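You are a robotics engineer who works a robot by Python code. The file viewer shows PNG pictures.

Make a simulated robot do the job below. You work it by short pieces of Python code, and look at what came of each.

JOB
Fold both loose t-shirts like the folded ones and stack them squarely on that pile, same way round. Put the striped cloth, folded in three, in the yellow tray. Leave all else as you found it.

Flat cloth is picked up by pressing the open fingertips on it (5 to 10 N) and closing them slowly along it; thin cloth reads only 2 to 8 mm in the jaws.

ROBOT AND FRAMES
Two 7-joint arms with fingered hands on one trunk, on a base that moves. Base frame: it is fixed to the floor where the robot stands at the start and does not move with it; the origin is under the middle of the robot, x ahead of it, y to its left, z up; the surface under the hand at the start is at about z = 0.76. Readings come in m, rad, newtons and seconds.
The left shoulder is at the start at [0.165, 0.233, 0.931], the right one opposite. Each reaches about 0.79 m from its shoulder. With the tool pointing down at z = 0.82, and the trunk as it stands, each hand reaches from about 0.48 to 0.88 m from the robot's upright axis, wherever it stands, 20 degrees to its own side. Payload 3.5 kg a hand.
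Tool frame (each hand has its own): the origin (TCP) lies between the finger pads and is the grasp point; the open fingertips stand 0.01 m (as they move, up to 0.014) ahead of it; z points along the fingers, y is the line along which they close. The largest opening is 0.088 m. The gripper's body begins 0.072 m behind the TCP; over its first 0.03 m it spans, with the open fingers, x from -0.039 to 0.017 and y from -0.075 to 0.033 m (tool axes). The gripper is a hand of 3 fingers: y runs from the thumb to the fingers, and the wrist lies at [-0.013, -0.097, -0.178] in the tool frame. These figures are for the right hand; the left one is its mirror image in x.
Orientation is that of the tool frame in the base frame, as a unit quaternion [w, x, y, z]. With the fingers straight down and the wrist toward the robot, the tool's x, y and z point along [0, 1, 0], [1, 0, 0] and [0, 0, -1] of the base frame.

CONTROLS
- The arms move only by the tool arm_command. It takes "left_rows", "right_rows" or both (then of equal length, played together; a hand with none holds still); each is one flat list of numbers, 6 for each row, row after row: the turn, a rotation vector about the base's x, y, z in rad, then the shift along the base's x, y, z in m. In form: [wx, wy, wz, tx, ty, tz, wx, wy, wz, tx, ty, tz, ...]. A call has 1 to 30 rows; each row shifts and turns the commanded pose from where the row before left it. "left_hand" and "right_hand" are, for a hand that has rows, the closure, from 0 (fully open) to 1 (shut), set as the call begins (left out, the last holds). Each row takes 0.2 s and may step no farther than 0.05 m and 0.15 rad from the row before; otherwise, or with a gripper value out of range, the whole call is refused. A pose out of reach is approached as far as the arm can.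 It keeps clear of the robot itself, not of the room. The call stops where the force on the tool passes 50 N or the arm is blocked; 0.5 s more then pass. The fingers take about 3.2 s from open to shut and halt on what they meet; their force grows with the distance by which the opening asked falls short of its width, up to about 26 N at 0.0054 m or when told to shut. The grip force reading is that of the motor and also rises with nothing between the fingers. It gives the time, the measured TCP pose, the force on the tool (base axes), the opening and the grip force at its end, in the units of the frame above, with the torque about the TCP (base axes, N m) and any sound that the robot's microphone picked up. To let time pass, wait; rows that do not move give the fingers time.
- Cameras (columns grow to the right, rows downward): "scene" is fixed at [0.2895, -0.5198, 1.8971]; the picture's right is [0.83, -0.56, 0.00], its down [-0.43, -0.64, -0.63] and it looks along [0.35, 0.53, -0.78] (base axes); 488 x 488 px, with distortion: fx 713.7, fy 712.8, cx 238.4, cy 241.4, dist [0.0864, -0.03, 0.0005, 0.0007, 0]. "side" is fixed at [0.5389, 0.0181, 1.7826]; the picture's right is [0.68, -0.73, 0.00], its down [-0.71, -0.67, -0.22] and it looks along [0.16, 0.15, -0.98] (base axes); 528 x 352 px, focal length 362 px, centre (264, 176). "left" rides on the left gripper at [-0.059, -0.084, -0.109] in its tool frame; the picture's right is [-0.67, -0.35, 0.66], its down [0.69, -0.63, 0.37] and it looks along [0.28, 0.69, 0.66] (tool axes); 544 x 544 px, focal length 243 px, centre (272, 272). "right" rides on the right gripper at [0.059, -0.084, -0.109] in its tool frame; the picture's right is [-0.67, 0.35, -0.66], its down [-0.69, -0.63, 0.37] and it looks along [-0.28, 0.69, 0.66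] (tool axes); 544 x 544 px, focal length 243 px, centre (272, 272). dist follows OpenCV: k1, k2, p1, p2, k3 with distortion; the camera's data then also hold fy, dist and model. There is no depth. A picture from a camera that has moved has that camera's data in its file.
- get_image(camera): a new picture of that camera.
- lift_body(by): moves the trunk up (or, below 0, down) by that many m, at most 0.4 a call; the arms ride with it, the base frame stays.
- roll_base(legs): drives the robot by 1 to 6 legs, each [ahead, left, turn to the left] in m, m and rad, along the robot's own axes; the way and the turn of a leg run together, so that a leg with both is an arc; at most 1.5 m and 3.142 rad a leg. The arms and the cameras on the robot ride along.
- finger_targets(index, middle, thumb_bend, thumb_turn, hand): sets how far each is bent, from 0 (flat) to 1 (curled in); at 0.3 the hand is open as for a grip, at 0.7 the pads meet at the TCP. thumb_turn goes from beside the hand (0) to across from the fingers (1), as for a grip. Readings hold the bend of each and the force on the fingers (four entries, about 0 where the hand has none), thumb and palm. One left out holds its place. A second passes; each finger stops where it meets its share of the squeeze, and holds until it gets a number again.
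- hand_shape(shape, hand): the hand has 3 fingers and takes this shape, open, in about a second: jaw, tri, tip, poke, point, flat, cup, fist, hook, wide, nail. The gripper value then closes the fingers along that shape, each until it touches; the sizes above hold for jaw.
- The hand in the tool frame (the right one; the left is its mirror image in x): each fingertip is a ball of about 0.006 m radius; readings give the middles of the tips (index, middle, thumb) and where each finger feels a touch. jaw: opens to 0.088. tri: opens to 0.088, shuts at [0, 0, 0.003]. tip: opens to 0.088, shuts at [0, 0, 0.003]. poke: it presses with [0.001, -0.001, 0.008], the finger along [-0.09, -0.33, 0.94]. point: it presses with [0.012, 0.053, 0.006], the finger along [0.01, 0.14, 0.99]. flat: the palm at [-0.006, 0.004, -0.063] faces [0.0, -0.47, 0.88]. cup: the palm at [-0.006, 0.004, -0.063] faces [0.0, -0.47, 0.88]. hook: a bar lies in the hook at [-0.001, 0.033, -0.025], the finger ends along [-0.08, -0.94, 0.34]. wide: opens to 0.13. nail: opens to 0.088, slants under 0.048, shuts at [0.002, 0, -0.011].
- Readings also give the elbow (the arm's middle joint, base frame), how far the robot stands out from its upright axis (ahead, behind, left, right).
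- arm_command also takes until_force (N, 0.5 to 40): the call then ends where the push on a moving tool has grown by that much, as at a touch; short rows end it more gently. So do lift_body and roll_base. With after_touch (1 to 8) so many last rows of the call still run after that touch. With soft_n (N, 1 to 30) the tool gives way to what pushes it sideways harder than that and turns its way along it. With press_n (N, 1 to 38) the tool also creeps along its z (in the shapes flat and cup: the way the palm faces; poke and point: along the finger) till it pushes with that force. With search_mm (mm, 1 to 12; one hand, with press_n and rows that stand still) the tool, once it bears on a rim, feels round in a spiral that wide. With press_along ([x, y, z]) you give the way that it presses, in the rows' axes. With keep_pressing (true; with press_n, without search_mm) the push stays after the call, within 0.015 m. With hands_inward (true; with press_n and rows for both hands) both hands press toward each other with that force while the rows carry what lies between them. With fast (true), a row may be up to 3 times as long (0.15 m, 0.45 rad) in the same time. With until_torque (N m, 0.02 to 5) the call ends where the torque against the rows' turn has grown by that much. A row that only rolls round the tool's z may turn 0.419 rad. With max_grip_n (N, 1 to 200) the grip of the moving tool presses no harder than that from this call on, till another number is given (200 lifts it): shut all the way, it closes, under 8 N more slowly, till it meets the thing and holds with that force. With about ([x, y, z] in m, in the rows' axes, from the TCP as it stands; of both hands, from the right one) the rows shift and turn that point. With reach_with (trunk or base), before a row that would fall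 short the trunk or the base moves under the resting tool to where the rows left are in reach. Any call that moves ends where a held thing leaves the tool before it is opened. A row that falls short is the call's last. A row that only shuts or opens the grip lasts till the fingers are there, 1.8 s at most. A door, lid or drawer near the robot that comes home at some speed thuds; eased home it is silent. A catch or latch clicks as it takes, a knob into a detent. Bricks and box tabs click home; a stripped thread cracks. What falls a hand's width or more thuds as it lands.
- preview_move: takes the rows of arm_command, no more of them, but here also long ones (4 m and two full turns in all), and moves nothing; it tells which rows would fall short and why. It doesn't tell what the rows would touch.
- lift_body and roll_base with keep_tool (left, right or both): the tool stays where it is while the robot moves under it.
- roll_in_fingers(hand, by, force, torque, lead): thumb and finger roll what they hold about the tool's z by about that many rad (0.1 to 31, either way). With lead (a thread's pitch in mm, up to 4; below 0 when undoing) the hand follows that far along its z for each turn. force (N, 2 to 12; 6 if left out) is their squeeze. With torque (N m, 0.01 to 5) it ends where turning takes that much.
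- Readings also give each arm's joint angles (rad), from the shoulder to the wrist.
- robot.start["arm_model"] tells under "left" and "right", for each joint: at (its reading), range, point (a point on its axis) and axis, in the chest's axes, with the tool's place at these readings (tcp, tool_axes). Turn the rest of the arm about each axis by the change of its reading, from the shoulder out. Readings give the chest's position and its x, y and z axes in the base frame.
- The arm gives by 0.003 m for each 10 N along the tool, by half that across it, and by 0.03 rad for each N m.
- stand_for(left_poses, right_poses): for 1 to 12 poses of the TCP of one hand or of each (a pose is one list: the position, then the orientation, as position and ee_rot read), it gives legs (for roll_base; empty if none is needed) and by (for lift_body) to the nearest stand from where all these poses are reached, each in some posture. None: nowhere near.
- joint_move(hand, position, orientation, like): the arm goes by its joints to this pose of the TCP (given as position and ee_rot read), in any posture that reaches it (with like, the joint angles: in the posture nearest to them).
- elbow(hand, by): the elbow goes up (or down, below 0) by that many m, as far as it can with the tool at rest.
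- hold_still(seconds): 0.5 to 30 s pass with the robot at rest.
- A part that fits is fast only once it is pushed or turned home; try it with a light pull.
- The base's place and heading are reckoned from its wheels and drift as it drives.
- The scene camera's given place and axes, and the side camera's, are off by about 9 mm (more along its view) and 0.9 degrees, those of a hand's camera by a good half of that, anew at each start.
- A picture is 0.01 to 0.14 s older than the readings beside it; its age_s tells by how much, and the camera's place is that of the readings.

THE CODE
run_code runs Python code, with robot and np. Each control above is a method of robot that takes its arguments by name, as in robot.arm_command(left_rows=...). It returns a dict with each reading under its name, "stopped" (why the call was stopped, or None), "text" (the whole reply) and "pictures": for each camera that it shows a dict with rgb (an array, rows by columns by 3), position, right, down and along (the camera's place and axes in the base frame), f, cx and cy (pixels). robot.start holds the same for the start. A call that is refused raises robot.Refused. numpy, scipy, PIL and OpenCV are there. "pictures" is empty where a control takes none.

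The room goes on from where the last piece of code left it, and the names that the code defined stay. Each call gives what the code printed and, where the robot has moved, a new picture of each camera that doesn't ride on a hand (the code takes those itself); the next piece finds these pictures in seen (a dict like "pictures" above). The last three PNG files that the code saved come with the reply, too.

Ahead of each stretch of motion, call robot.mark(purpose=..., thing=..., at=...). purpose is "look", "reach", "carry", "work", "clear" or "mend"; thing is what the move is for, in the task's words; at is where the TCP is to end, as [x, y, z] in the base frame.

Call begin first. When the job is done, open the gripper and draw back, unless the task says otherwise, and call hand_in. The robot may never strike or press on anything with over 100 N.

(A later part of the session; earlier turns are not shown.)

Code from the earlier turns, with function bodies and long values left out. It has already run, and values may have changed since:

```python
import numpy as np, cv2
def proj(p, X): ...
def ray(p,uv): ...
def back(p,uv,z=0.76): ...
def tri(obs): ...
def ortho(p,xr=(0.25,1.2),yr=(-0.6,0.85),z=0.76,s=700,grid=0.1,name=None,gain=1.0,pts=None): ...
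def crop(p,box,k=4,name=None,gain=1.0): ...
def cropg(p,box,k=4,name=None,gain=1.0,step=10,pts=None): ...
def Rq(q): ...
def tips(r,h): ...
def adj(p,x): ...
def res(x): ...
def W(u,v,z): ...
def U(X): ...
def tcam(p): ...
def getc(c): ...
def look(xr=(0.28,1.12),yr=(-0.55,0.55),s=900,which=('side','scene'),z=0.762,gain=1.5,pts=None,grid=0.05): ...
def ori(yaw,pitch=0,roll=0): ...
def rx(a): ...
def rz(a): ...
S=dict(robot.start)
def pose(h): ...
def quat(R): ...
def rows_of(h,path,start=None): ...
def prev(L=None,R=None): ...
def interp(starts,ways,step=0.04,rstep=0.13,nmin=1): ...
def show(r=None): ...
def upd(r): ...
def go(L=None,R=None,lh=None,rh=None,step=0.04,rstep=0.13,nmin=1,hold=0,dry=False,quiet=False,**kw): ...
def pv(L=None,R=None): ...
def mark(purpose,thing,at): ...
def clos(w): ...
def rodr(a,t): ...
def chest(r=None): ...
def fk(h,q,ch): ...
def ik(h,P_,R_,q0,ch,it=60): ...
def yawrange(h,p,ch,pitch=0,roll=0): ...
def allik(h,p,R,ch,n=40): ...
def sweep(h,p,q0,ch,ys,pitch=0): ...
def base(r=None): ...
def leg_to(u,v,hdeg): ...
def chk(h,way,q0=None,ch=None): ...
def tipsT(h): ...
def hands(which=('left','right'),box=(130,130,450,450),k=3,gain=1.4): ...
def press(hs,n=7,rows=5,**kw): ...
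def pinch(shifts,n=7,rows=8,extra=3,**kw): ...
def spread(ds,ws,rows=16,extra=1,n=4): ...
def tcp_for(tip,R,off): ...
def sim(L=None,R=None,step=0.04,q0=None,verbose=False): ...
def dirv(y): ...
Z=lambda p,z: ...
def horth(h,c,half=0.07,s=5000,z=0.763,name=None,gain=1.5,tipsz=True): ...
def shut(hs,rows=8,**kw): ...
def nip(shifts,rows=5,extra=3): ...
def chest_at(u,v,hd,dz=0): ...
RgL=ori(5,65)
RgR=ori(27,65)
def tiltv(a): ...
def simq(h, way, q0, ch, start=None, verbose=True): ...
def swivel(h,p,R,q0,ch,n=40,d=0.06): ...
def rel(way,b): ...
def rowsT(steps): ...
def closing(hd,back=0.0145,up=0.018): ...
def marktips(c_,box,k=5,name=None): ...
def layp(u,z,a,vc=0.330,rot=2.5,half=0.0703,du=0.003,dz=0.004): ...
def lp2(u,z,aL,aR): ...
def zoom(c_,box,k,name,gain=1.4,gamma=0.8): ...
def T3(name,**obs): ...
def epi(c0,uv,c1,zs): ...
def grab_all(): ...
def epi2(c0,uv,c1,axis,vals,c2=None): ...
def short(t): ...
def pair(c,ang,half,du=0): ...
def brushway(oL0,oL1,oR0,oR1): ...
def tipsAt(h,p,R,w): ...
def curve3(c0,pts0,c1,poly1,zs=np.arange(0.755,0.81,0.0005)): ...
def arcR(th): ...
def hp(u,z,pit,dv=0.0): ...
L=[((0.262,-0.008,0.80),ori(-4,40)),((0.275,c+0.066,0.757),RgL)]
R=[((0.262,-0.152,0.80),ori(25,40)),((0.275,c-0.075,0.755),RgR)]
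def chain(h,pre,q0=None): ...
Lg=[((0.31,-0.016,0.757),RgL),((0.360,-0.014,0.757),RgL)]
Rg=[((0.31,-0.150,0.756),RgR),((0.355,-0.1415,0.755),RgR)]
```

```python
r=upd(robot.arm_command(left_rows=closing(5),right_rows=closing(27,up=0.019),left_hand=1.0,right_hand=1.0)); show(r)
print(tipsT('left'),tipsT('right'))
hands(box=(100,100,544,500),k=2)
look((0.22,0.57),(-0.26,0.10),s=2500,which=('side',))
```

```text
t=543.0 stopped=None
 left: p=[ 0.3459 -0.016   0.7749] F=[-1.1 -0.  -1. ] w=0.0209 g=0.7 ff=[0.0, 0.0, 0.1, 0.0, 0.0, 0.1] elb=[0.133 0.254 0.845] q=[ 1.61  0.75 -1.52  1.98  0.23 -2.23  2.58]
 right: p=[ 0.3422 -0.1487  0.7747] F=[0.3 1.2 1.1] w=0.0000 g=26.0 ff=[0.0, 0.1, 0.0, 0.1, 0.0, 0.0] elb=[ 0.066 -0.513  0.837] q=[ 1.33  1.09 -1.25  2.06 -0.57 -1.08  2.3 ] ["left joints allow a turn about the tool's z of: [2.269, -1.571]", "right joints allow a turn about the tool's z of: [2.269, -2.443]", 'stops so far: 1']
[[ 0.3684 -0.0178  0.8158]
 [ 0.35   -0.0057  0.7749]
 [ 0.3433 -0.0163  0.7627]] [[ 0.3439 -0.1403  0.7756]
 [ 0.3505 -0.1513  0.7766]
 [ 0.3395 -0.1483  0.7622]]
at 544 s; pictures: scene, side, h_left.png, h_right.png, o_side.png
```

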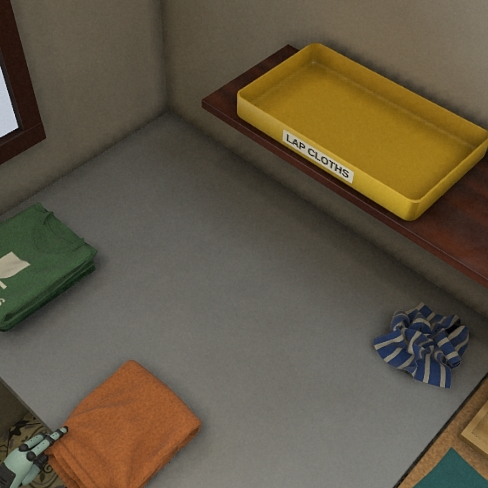

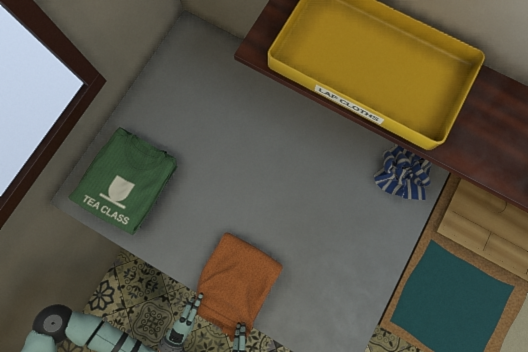

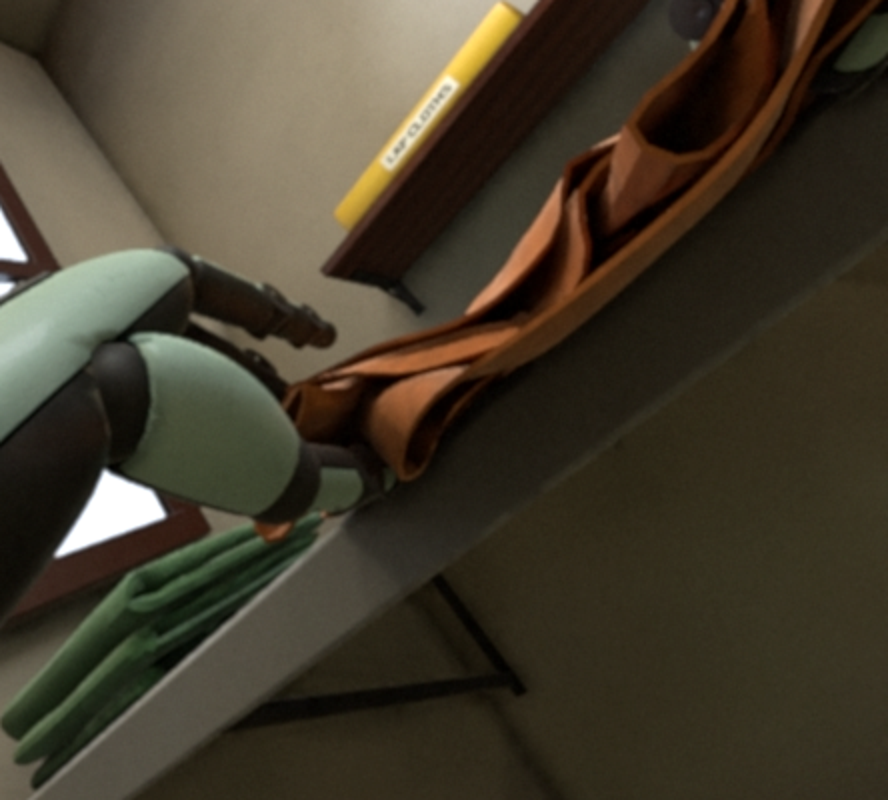

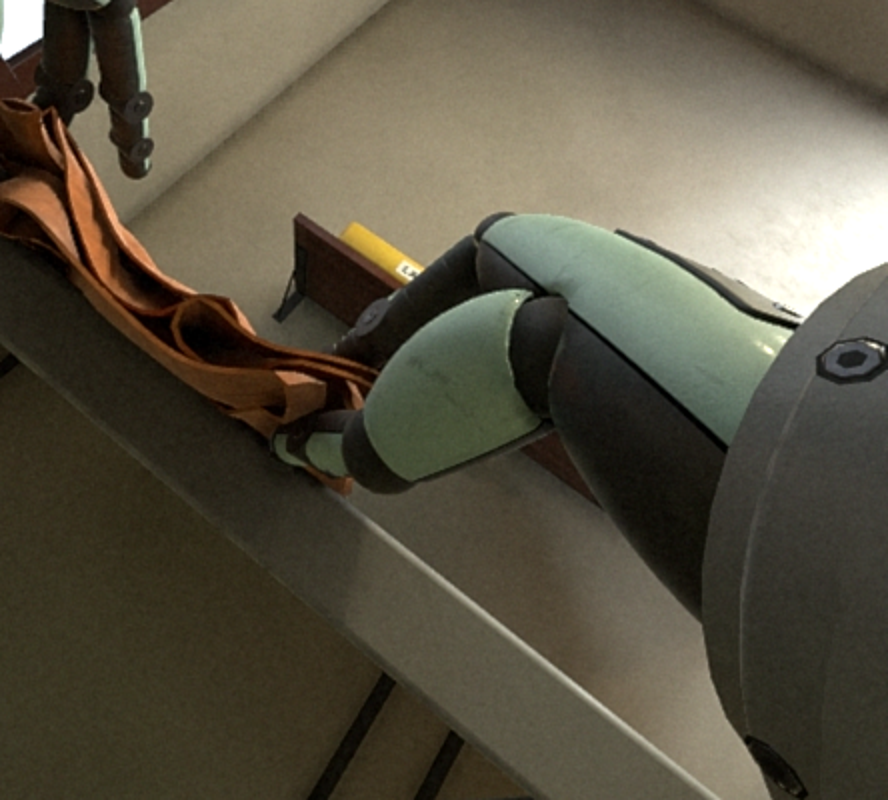

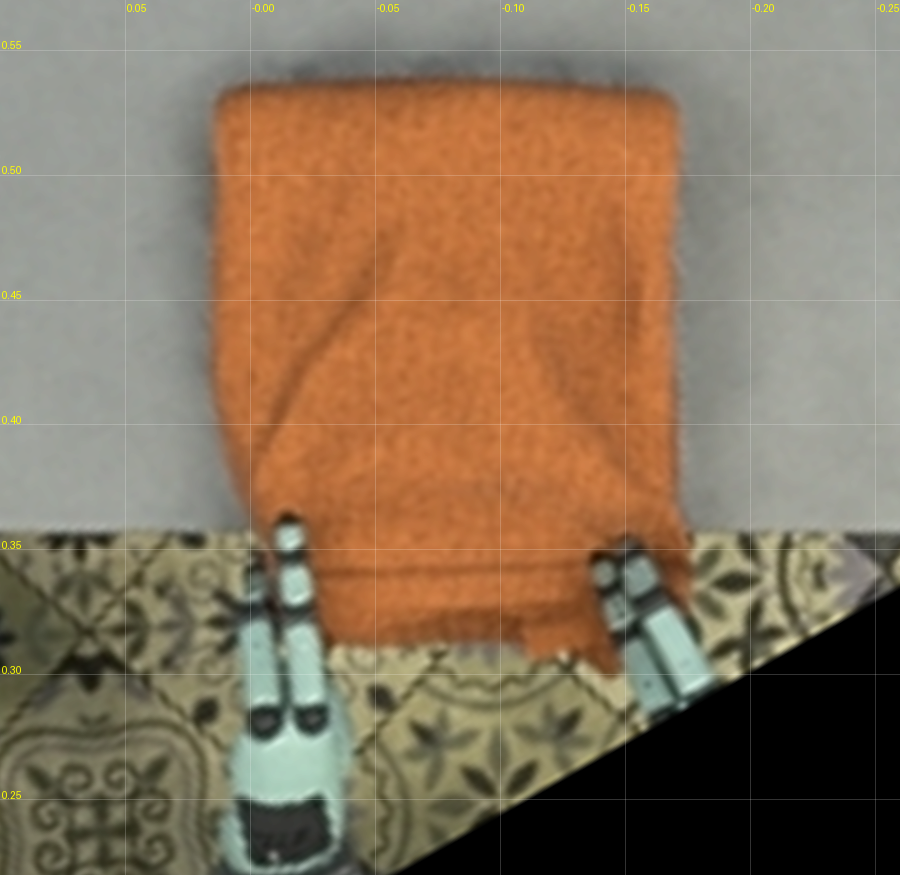

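```python
mark('mend','folded orange t-shirt, left grip',(0.346,-0.016,0.774))
r=upd(robot.arm_command(left_rows=rowsT([(0.0006,0,0.0012)]*5+[(0,0,0)]*2),left_hand=clos(0.036))); show(r); print(tipsT('left'))
r=upd(robot.arm_command(left_rows=rowsT([(-0.0006,0,-0.001)]*5+[(0,0,0)]*5),left_hand=1.0)); show(r); print(tipsT('left'))
hands(box=(100,100,544,500),k=2)
```

```text
t=545.2 stopped=None
 left: p=[ 0.3488 -0.0159  0.7809] F=[-2.   0.7 -2.1] w=0.0367 g=0.0 ff=[0.0, 0.0, 0.1, 0.1, 0.0, 0.0] elb=[0.134 0.255 0.849] q=[ 1.62  0.76 -1.51  1.98  0.24 -2.22  2.56]
 right: p=[ 0.3425 -0.1481  0.7748] F=[0.  1.  0.9] w=0.0000 g=26.0 ff=[0.1, 0.0, 0.0, 0.1, 0.0, 0.0] elb=[ 0.066 -0.512  0.837] q=[ 1.33  1.09 -1.25  2.06 -0.57 -1.08  2.3 ] ["left joints allow a turn about the tool's z of: [2.269, -1.571]", 'stops so far: 1']
[[ 0.3619 -0.0189  0.8011]
 [ 0.3611 -0.0046  0.8013]
 [ 0.3395 -0.0171  0.7578]]
t=547.5 stopped=None
 left: p=[ 0.3454 -0.0155  0.7765] F=[-1.2 -0.1  0.9] w=0.0000 g=26.3 ff=[0.0, 0.0, 0.1, 0.1, 0.0, 0.0] elb=[0.132 0.256 0.845] q=[ 1.61  0.76 -1.51  1.98  0.23 -2.23  2.57]
 right: p=[ 0.3424 -0.1481  0.7747] F=[0.1 1.  1. ] w=0.0000 g=25.7 ff=[0.0, 0.0, 0.0, 0.1, 0.0, 0.0] elb=[ 0.066 -0.512  0.837] q=[ 1.33  1.08 -1.25  2.06 -0.57 -1.08  2.3 ] ["left joints allow a turn about the tool's z of: [2.269, -1.571]", 'stops so far: 1']
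[[ 0.3514 -0.0209  0.7773]
 [ 0.3497 -0.0048  0.7766]
 [ 0.3451 -0.0154  0.7658]]
at 548 s; pictures: scene, side, h_left.png, h_right.png
```

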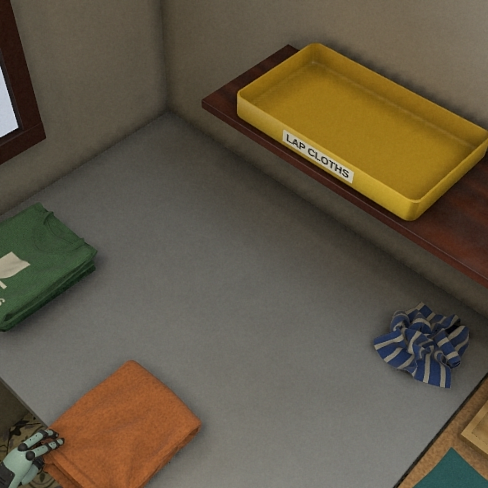

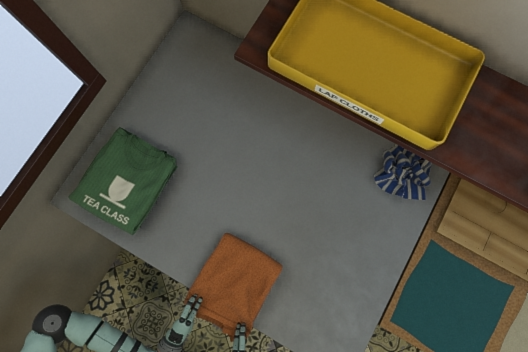

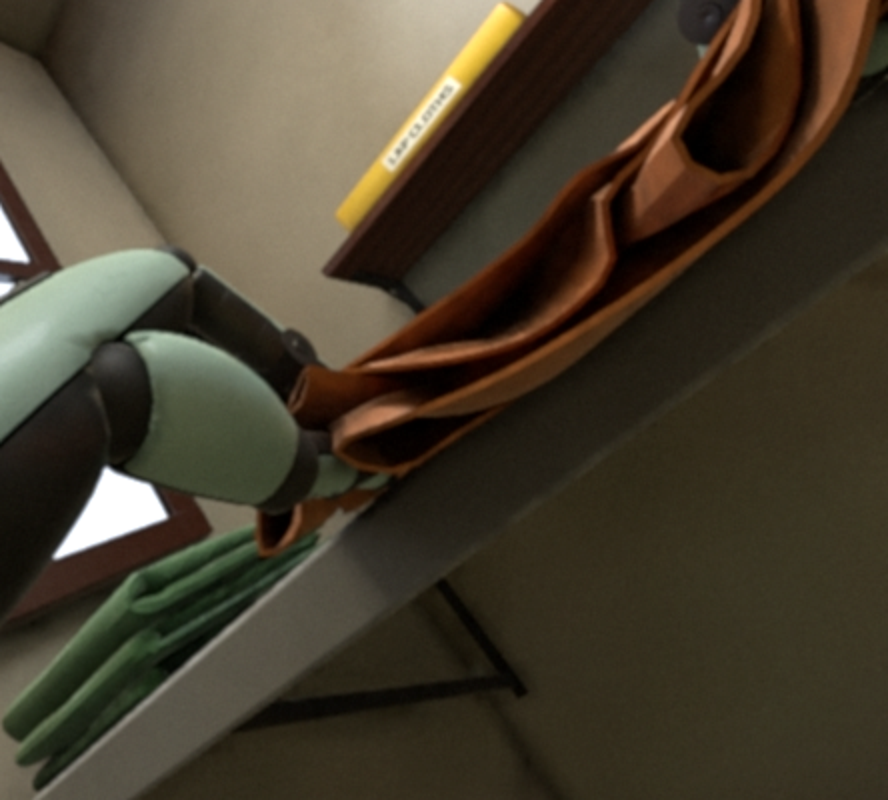

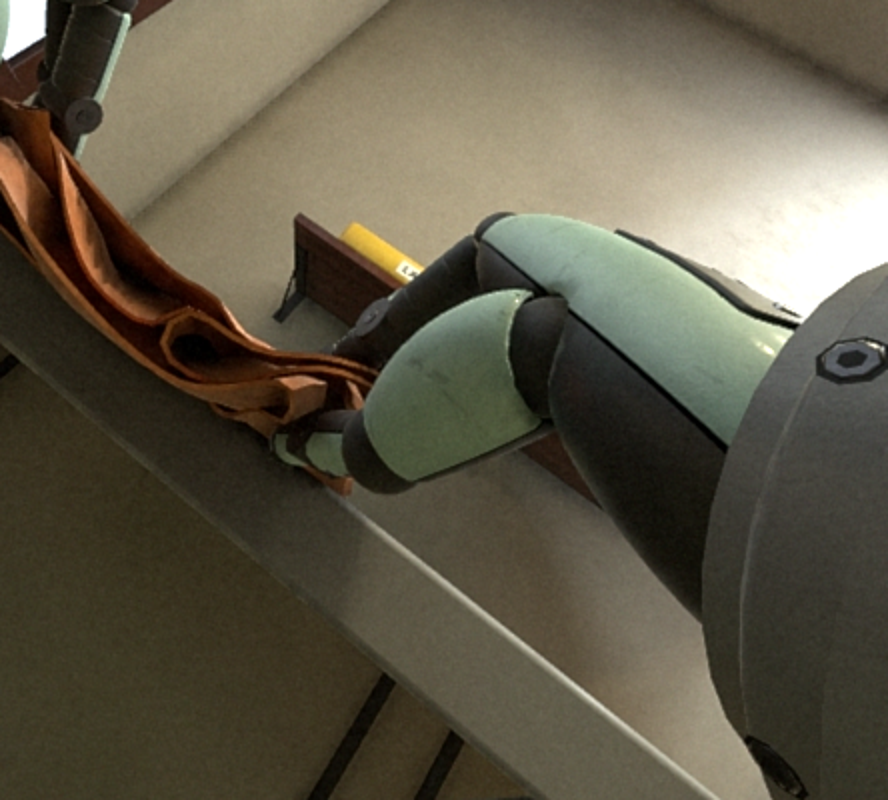

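```python
gL=pose('left')[0]; gR=pose('right')[0]; print(gL,gR)
half=np.linalg.norm((gL-gR)[:2])/2; print(half)
def lp3(u,z,aL,aR,vc=0.327): return layp(u,z,aL,vc=vc,half=half)[0],layp(u,z,aR,vc=vc,half=half)[1]
liftL=[((u,gL[1],z),tiltv(a)@RgL) for u,z,a in ((0.36,0.83,12),(0.40,0.93,35),(0.43,1.03,52))]
liftR=[((u-0.003,gR[1],z),tiltv(a)@RgR) for u,z,a in ((0.36,0.83,12),(0.40,0.93,35),(0.43,1.03,52))]
sim(L=liftL,R=liftR)
for i,h in enumerate(('left','right')):
    q=simq(h,(liftL,liftR)[i],np.array(S[h+'_joint angles']),chest())
    ch2=chest_at(0.0,-0.18,27); Rg=(RgL,RgR)[i]
    via=[(((0.52,0.326,1.045),(0.552,0.197,1.045))[i],rz(14)@tiltv(58)@Rg),lp3(0.385,1.018,64,64)[i]]
    q=simq(h,via,q,ch2)
    lay=[lp3(u,z+0.018,a,b)[i] for u,z,a,b in ((0.388,0.98,67,67),(0.44,0.972,72,72),(0.495,0.945,77,78),(0.54,0.902,77,82),(0.568,0.855,76,85),(0.577,0.826,76,85),(0.628,0.826,60,68),(0.645,0.84,50,60))]
    q=simq(h,lay,q,ch2)
```

```text
[ 0.3454 -0.0155  0.7765] [ 0.3424 -0.1481  0.7747]
0.06633023443347687
 left: maxerr 0.000 elbow zmin 0.872 v[0.18,0.26] end [0.14 0.18 1.05] wrist zmin 0.81 zmax 1.18 umax 0.30 vmax -0.02 qend [ 2.3   0.71 -1.07  1.13  1.59 -1.89  1.48] q4[1.13,2.05]
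 right: maxerr 0.000 elbow zmin 0.863 v[-0.52,-0.43] end [ 0.1  -0.43  1.08] wrist zmin 0.81 zmax 1.16 umax 0.31 vmax -0.25 qend [ 2.42  1.04 -1.49  1.29  2.   -1.01  1.02] q4[1.29,2.11]
9 rows: every row is in reach
   left: err 0.000 elb z[0.87,1.05] v[0.18,0.26] end [0.14 0.18 1.05] wrist vmax -0.02 end [ 0.29 -0.02  1.18] q [ 2.3   0.71 -1.07  1.13  1.59 -1.89  1.48]
   left: err 0.000 elb z[1.02,1.05] v[0.27,0.39] end [0.05 0.39 1.02] wrist vmax 0.37 end [0.28 0.37 1.19] q [ 1.92  1.58 -0.73  1.62  2.27 -1.89  0.78]
   left: err 0.000 elb z[0.93,1.02] v[0.33,0.39] end [0.23 0.34 0.93] wrist vmax 0.38 end [0.5  0.38 1.  ] q [ 1.77  0.91 -0.8   0.98  1.52 -1.13  0.32]
   right: err 0.000 elb z[0.86,1.08] v[-0.52,-0.43] end [ 0.1  -0.43  1.08] wrist vmax -0.25 end [ 0.31 -0.25  1.16] q [ 2.41  1.04 -1.47  1.29  1.99 -1.02  1.02]
   right: err 0.000 elb z[1.09,1.17] v[-0.29,-0.14] end [ 0.36 -0.14  1.17] wrist vmax 0.14 end [0.3  0.14 1.17] q [ 2.91  0.33 -1.72  1.23  2.16 -1.43  2.31]
   right: err 0.000 elb z[1.01,1.16] v[-0.14,-0.12] end [ 0.46 -0.12  1.02] wrist vmax 0.16 end [0.56 0.16 1.  ] q [ 2.37  0.33 -1.85  0.8   1.76 -0.96  1.78]
at 548 s; pictures: scene, side
```

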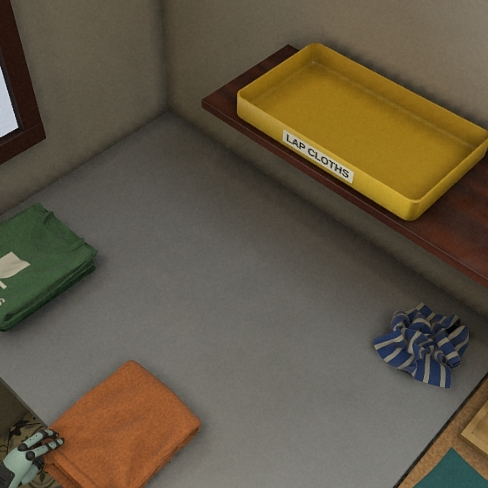

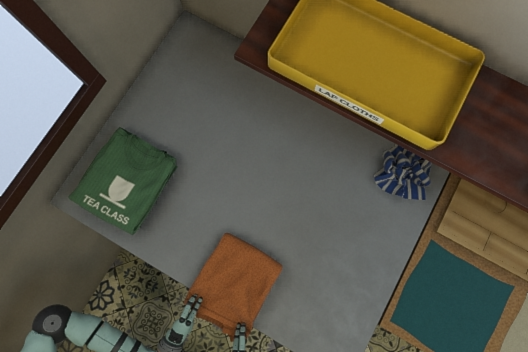

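```python
mark('carry','folded orange t-shirt, onto the pile',(0.577,0.39,0.845))
go(L=liftL,R=liftR,step=0.025)
hands(box=(0,0,544,544),k=2)
print(base())
```

```text
t=551.3 stopped=None
 left: p=[ 0.4299 -0.0147  1.0299] F=[-0.3 -0.5 -1.1] w=0.0000 g=26.5 ff=[0.1, 0.0, 0.0, 0.0, 0.1, 0.0] elb=[0.139 0.187 1.054] q=[ 2.29  0.71 -1.04  1.16  1.6  -1.93  1.49]
 right: p=[ 0.4279 -0.1481  1.0298] F=[-1.6 -0.6 -1.1] w=0.0000 g=25.9 ff=[0.1, 0.0, 0.0, 0.0, 0.1, 0.0] elb=[ 0.099 -0.432  1.079] q=[ 2.39  1.05 -1.44  1.31  1.97 -1.04  1.05] ["left joints allow a turn about the tool's z of: [1.222, -0.873]", "right joints allow a turn about the tool's z of: [1.396, -1.222]", 'stops so far: 1']
(np.float64(-0.304783660793939), np.float64(-0.0753493205878137), np.float64(-0.014674932477982384))
at 552 s; pictures: scene, side, h_left.png, h_right.png
```

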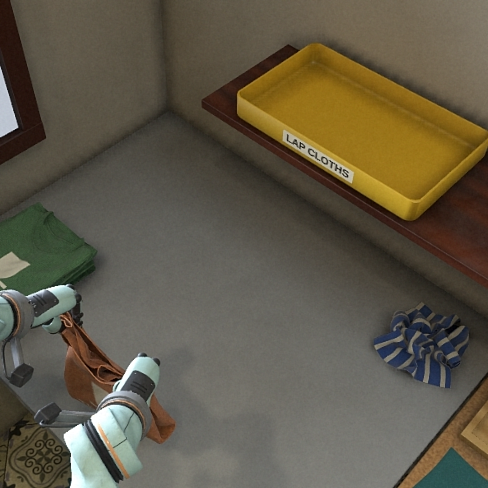

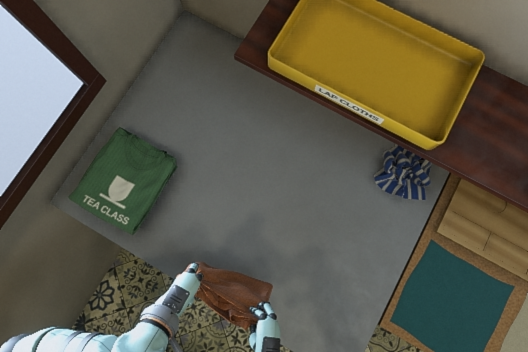

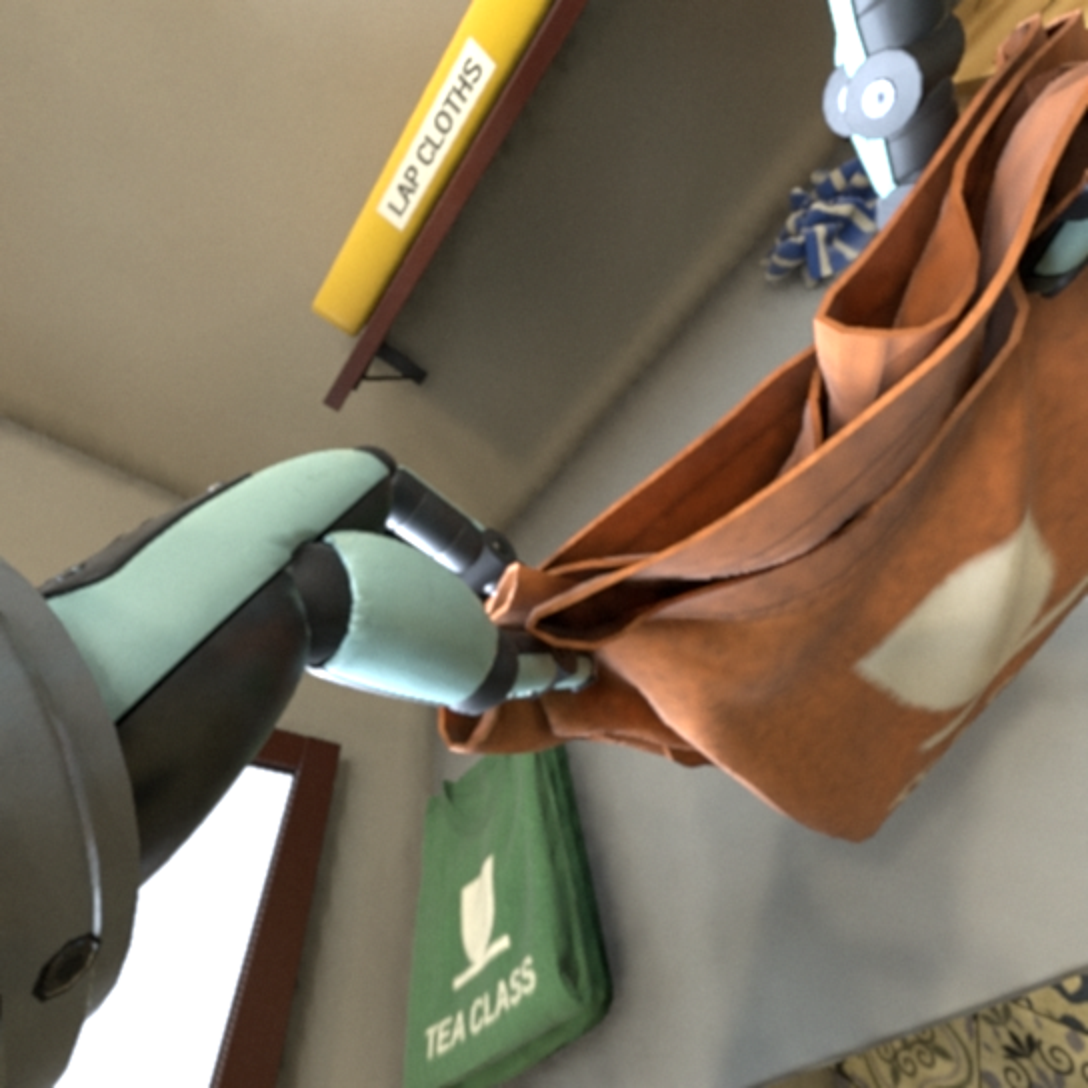

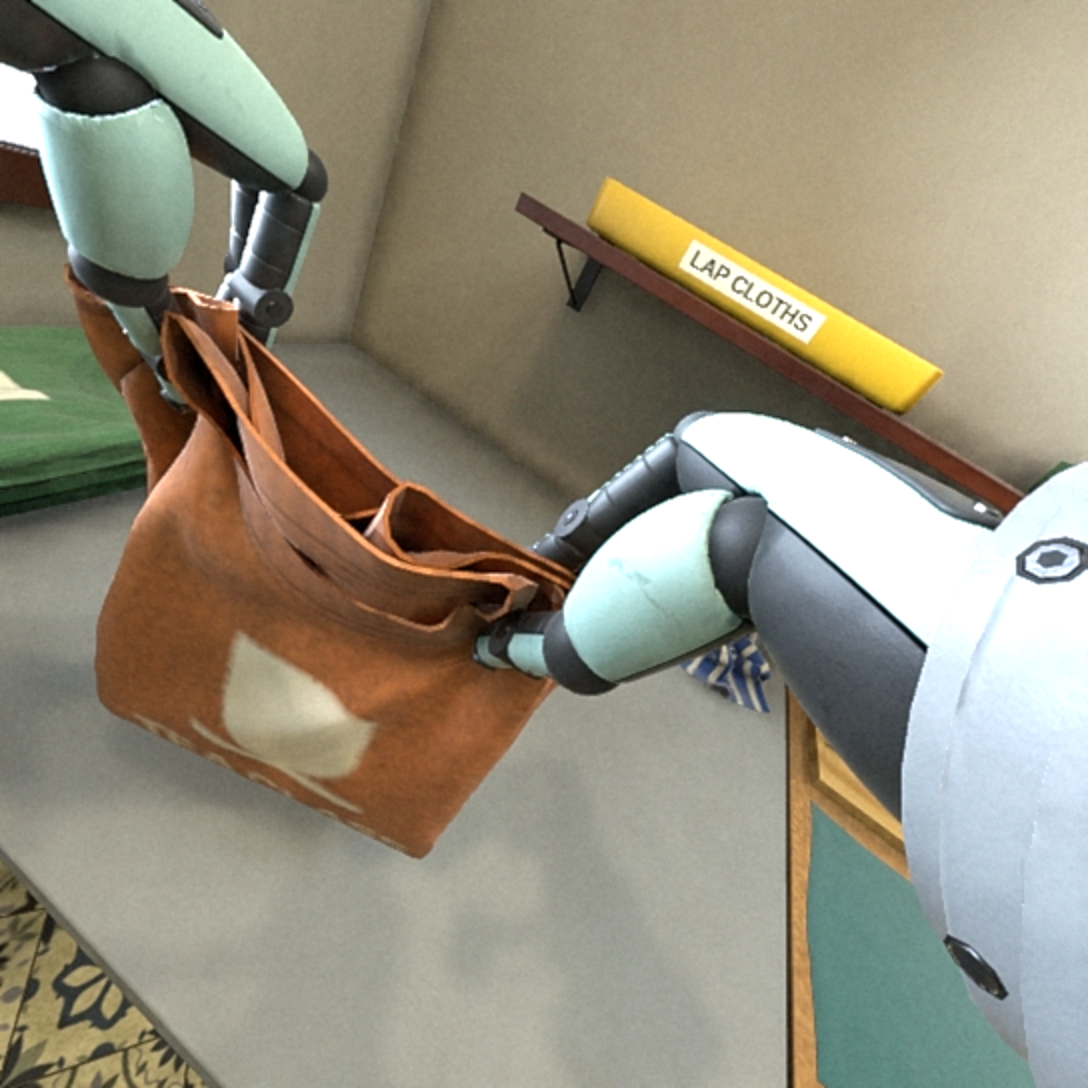

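```python
print(leg_to(0.0,-0.18,27))
upd(robot.roll_base(legs=[leg_to(0.0,-0.18,27)])); show(); print(base())
grab_all()
look((0.30,0.75),(0.05,0.50),s=2000,z=0.808)
```

```text
[0.2744898820855454, -0.17448642971110448, 0.47149502392771764]
t=554.3 stopped=None
 left: p=[0.622  0.2154 1.0286] F=[ 0.3  0.3 -1.1] w=0.0000 g=25.8 ff=[0.1, 0.1, 0.0, 0.0, 0.1, 0.1] elb=[0.27  0.26  1.053] q=[ 2.29  0.71 -1.04  1.16  1.6  -1.92  1.49]
 right: p=[0.6811 0.0959 1.0285] F=[-0.7 -1.1 -0.7] w=0.0000 g=26.2 ff=[0.0, 0.1, 0.0, 0.0, 0.0, 0.1] elb=[ 0.518 -0.308  1.079] q=[ 2.39  1.05 -1.44  1.31  1.96 -1.04  1.05] ['stops so far: 1']
(np.float64(-0.002577811343556578), np.float64(-0.17979545291435217), np.float64(27.430003454288446))
at 555 s; pictures: scene, side, o_side.png, o_scene.png
```

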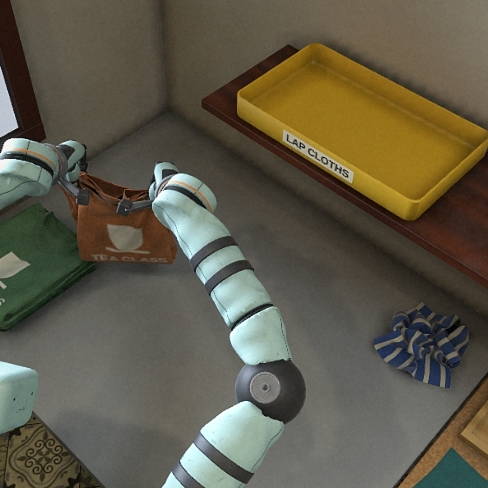

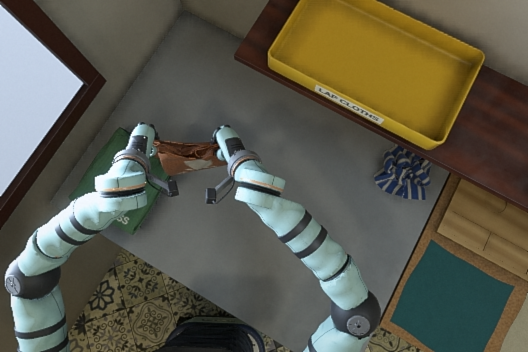

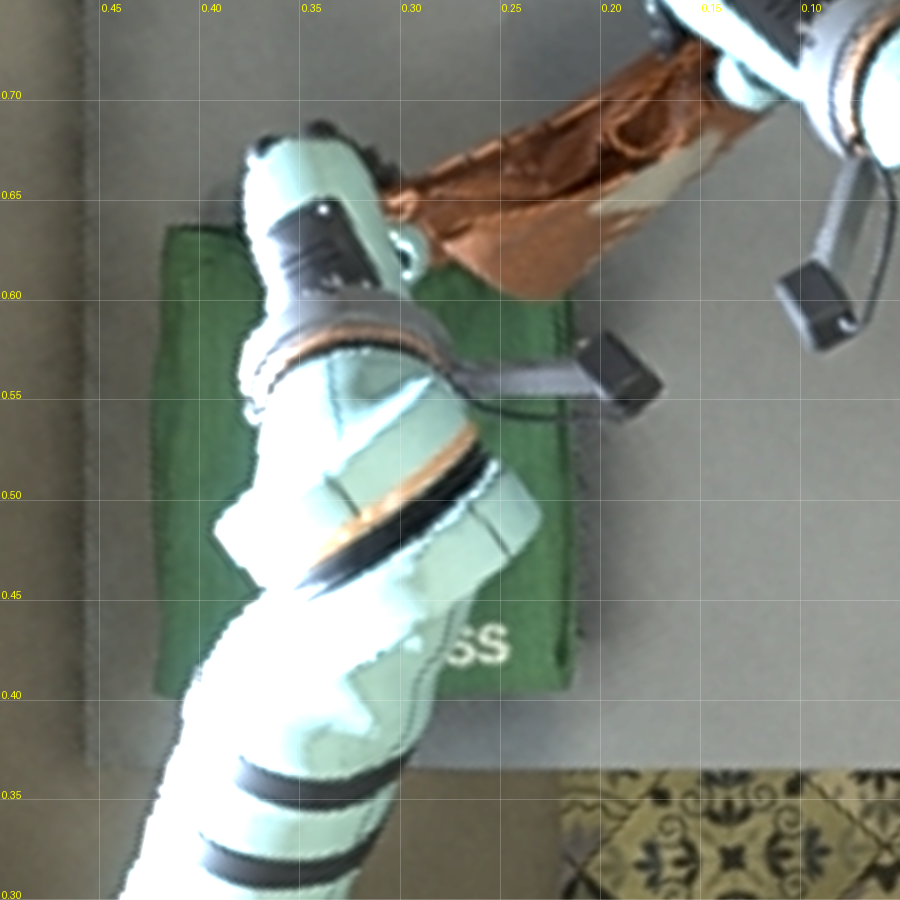

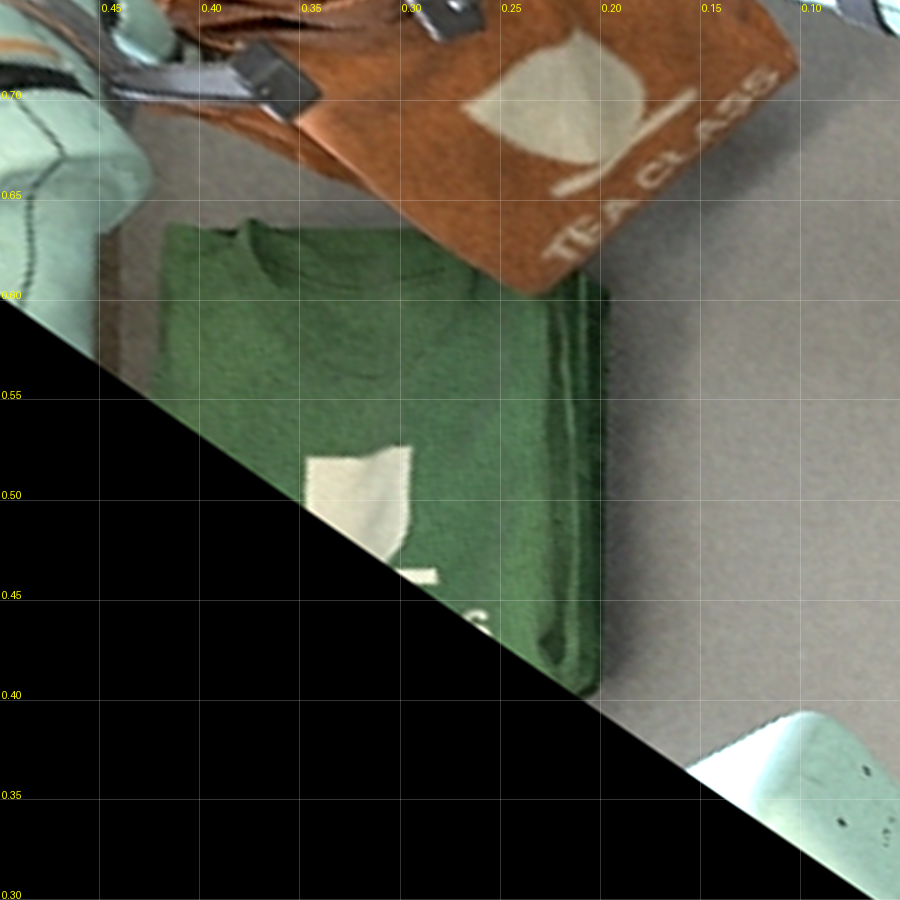

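```python
T3('botL',scene=(82,260.5),side=(166,169))
Q14=rz(14)@tiltv(58)
viaL=[((0.522,0.322,1.04),Q14@RgL),lp3(0.385,1.018,64,64,vc=0.325)[0]]
viaR=[((0.551,0.1925,1.04),Q14@RgR),lp3(0.385,1.018,64,64,vc=0.325)[1]]
print(viaL[1][0],viaR[1][0])
sim(L=viaL,R=viaR)
```

```text
botL [0.6006 0.2346 0.8045] [0.0025 0.0025]
[0.3821 0.3819 1.016 ] [0.3879 0.2493 1.02  ]
 left: maxerr 0.000 elbow zmin 1.018 v[0.28,0.39] end [0.06 0.39 1.02] wrist zmin 1.19 zmax 1.21 umax 0.49 vmax 0.37 qend [ 1.9   1.55 -0.7   1.63  2.25 -1.91  0.81] q4[1.19,1.63]
 right: maxerr 0.000 elbow zmin 1.088 v[-0.29,-0.14] end [ 0.37 -0.14  1.17] wrist zmin 1.17 zmax 1.18 umax 0.60 vmax 0.14 qend [ 2.88  0.36 -1.68  1.28  2.13 -1.46  2.34] q4[1.28,1.33]
10 rows: every row is in reach
at 555 s; pictures: scene, side
```

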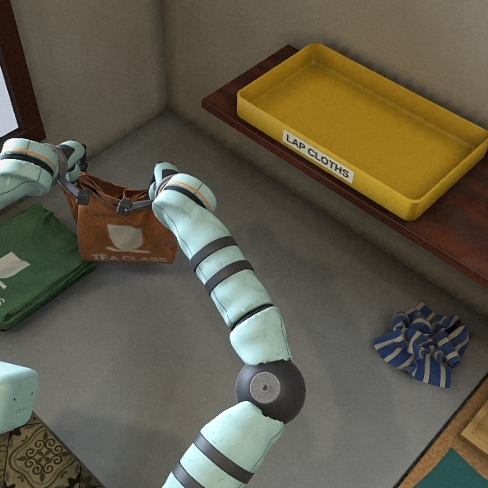

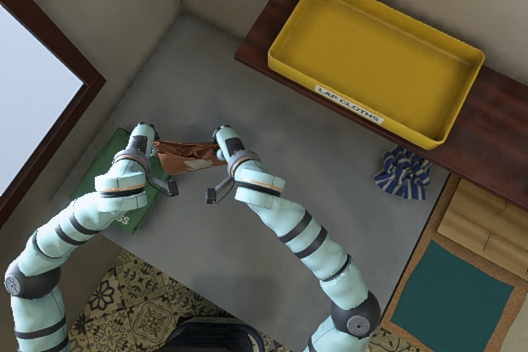

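```python
grab_all()
zoom('left',(300,230,544,470),4,'z_left.png',gain=1.2)
zoom('right',(20,260,260,470),4,'z_right.png',gain=1.2)
zoom('scene',(60,180,200,290),7,'z_scene.png',gain=1.3)
```

```text
at 555 s; pictures: z_left.png, z_right.png, z_scene.png
```

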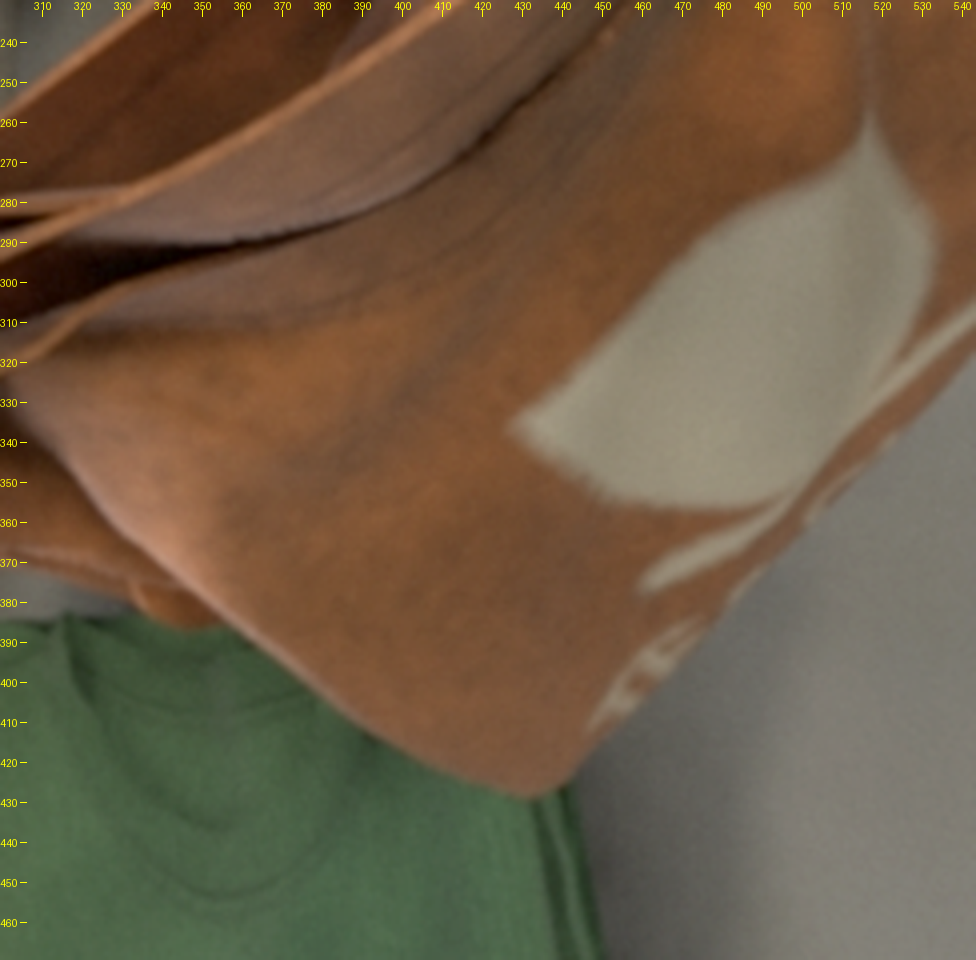

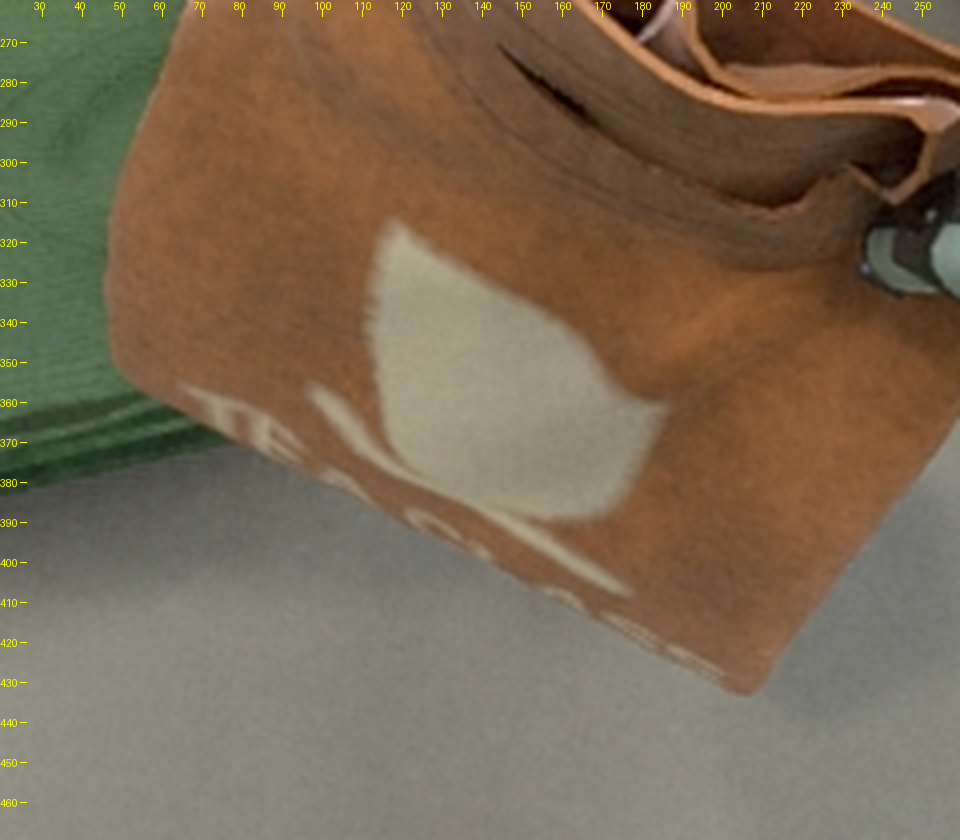

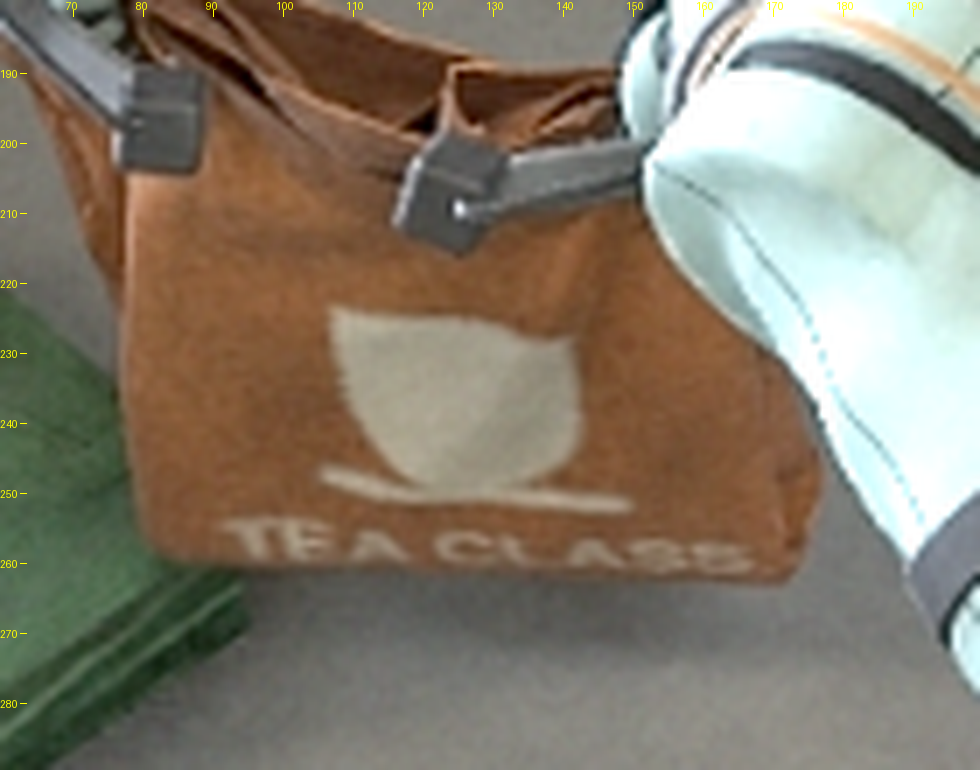

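```python
T3('botL',left=(437,427),right=(51,353),scene=(83,259))
T3('botL hands',left=(437,427),right=(51,353))
T3('botR',right=(207,433),scene=(172.5,262.5))
T3('saucerL',left=(459,377),right=(97,356),scene=(105,246.5))
T3('saucerL hands',left=(459,377),right=(97,356))
T3('cupL hands',left=(427,336),right=(118,315))
T3('cupL scene',left=(427,336),right=(118,315),scene=(106.7,223.3))
T3('green collar tip',left=(316,383),scene=(37.5,204))
```

```text
botL [0.5937 0.2147 0.8358] [0.0008 0.003  0.0028]
botL hands [0.5929 0.2097 0.8489] [0.0003 0.0003]
botR [0.708  0.0852 0.8334] [0.002 0.002]
saucerL [0.6239 0.1768 0.8771] [0.0009 0.0016 0.0013]
saucerL hands [0.6228 0.1744 0.8842] [0.0002 0.0002]
cupL hands [0.6316 0.1678 0.9477] [0.0004 0.0004]
cupL scene [0.6327 0.1698 0.9419] [0.0016 0.0017 0.0023]
green collar tip [0.6686 0.4799 0.7169] [0.0107 0.0107]
at 555 s; pictures: none, as the robot has not moved
```

```python
go(L=viaL,R=viaR,step=0.025)
robot.hold_still(seconds=0.5) if False else None
grab_all()
hands(box=(0,0,544,544),k=2)
look((0.25,0.70),(0.08,0.53),s=2000,z=0.808,which=('side',))
```

```text
t=559.2 stopped=None
 left: p=[0.3804 0.3825 1.0167] F=[-0.3 -0.2  0.9] w=0.0000 g=26.1 ff=[0.0, 0.0, 0.0, 0.0, 0.1, 0.1] elb=[0.053 0.394 1.019] q=[ 1.91  1.55 -0.69  1.64  2.27 -1.93  0.83]
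 right: p=[0.386  0.25   1.0202] F=[-1.5 -0.6 -0.2] w=0.0000 g=25.8 ff=[0.0, 0.1, 0.0, 0.1, 0.1, 0.1] elb=[ 0.396 -0.13   1.142] q=[ 2.74  0.37 -1.45  1.3   2.01 -1.68  2.44] ["left joints allow a turn about the tool's z of: [0.873, -1.92]", "right joints allow a turn about the tool's z of: [0.175, -2.443]", 'stops so far: 1']
at 559 s; pictures: scene, side, h_left.png, h_right.png, o_side.png
```

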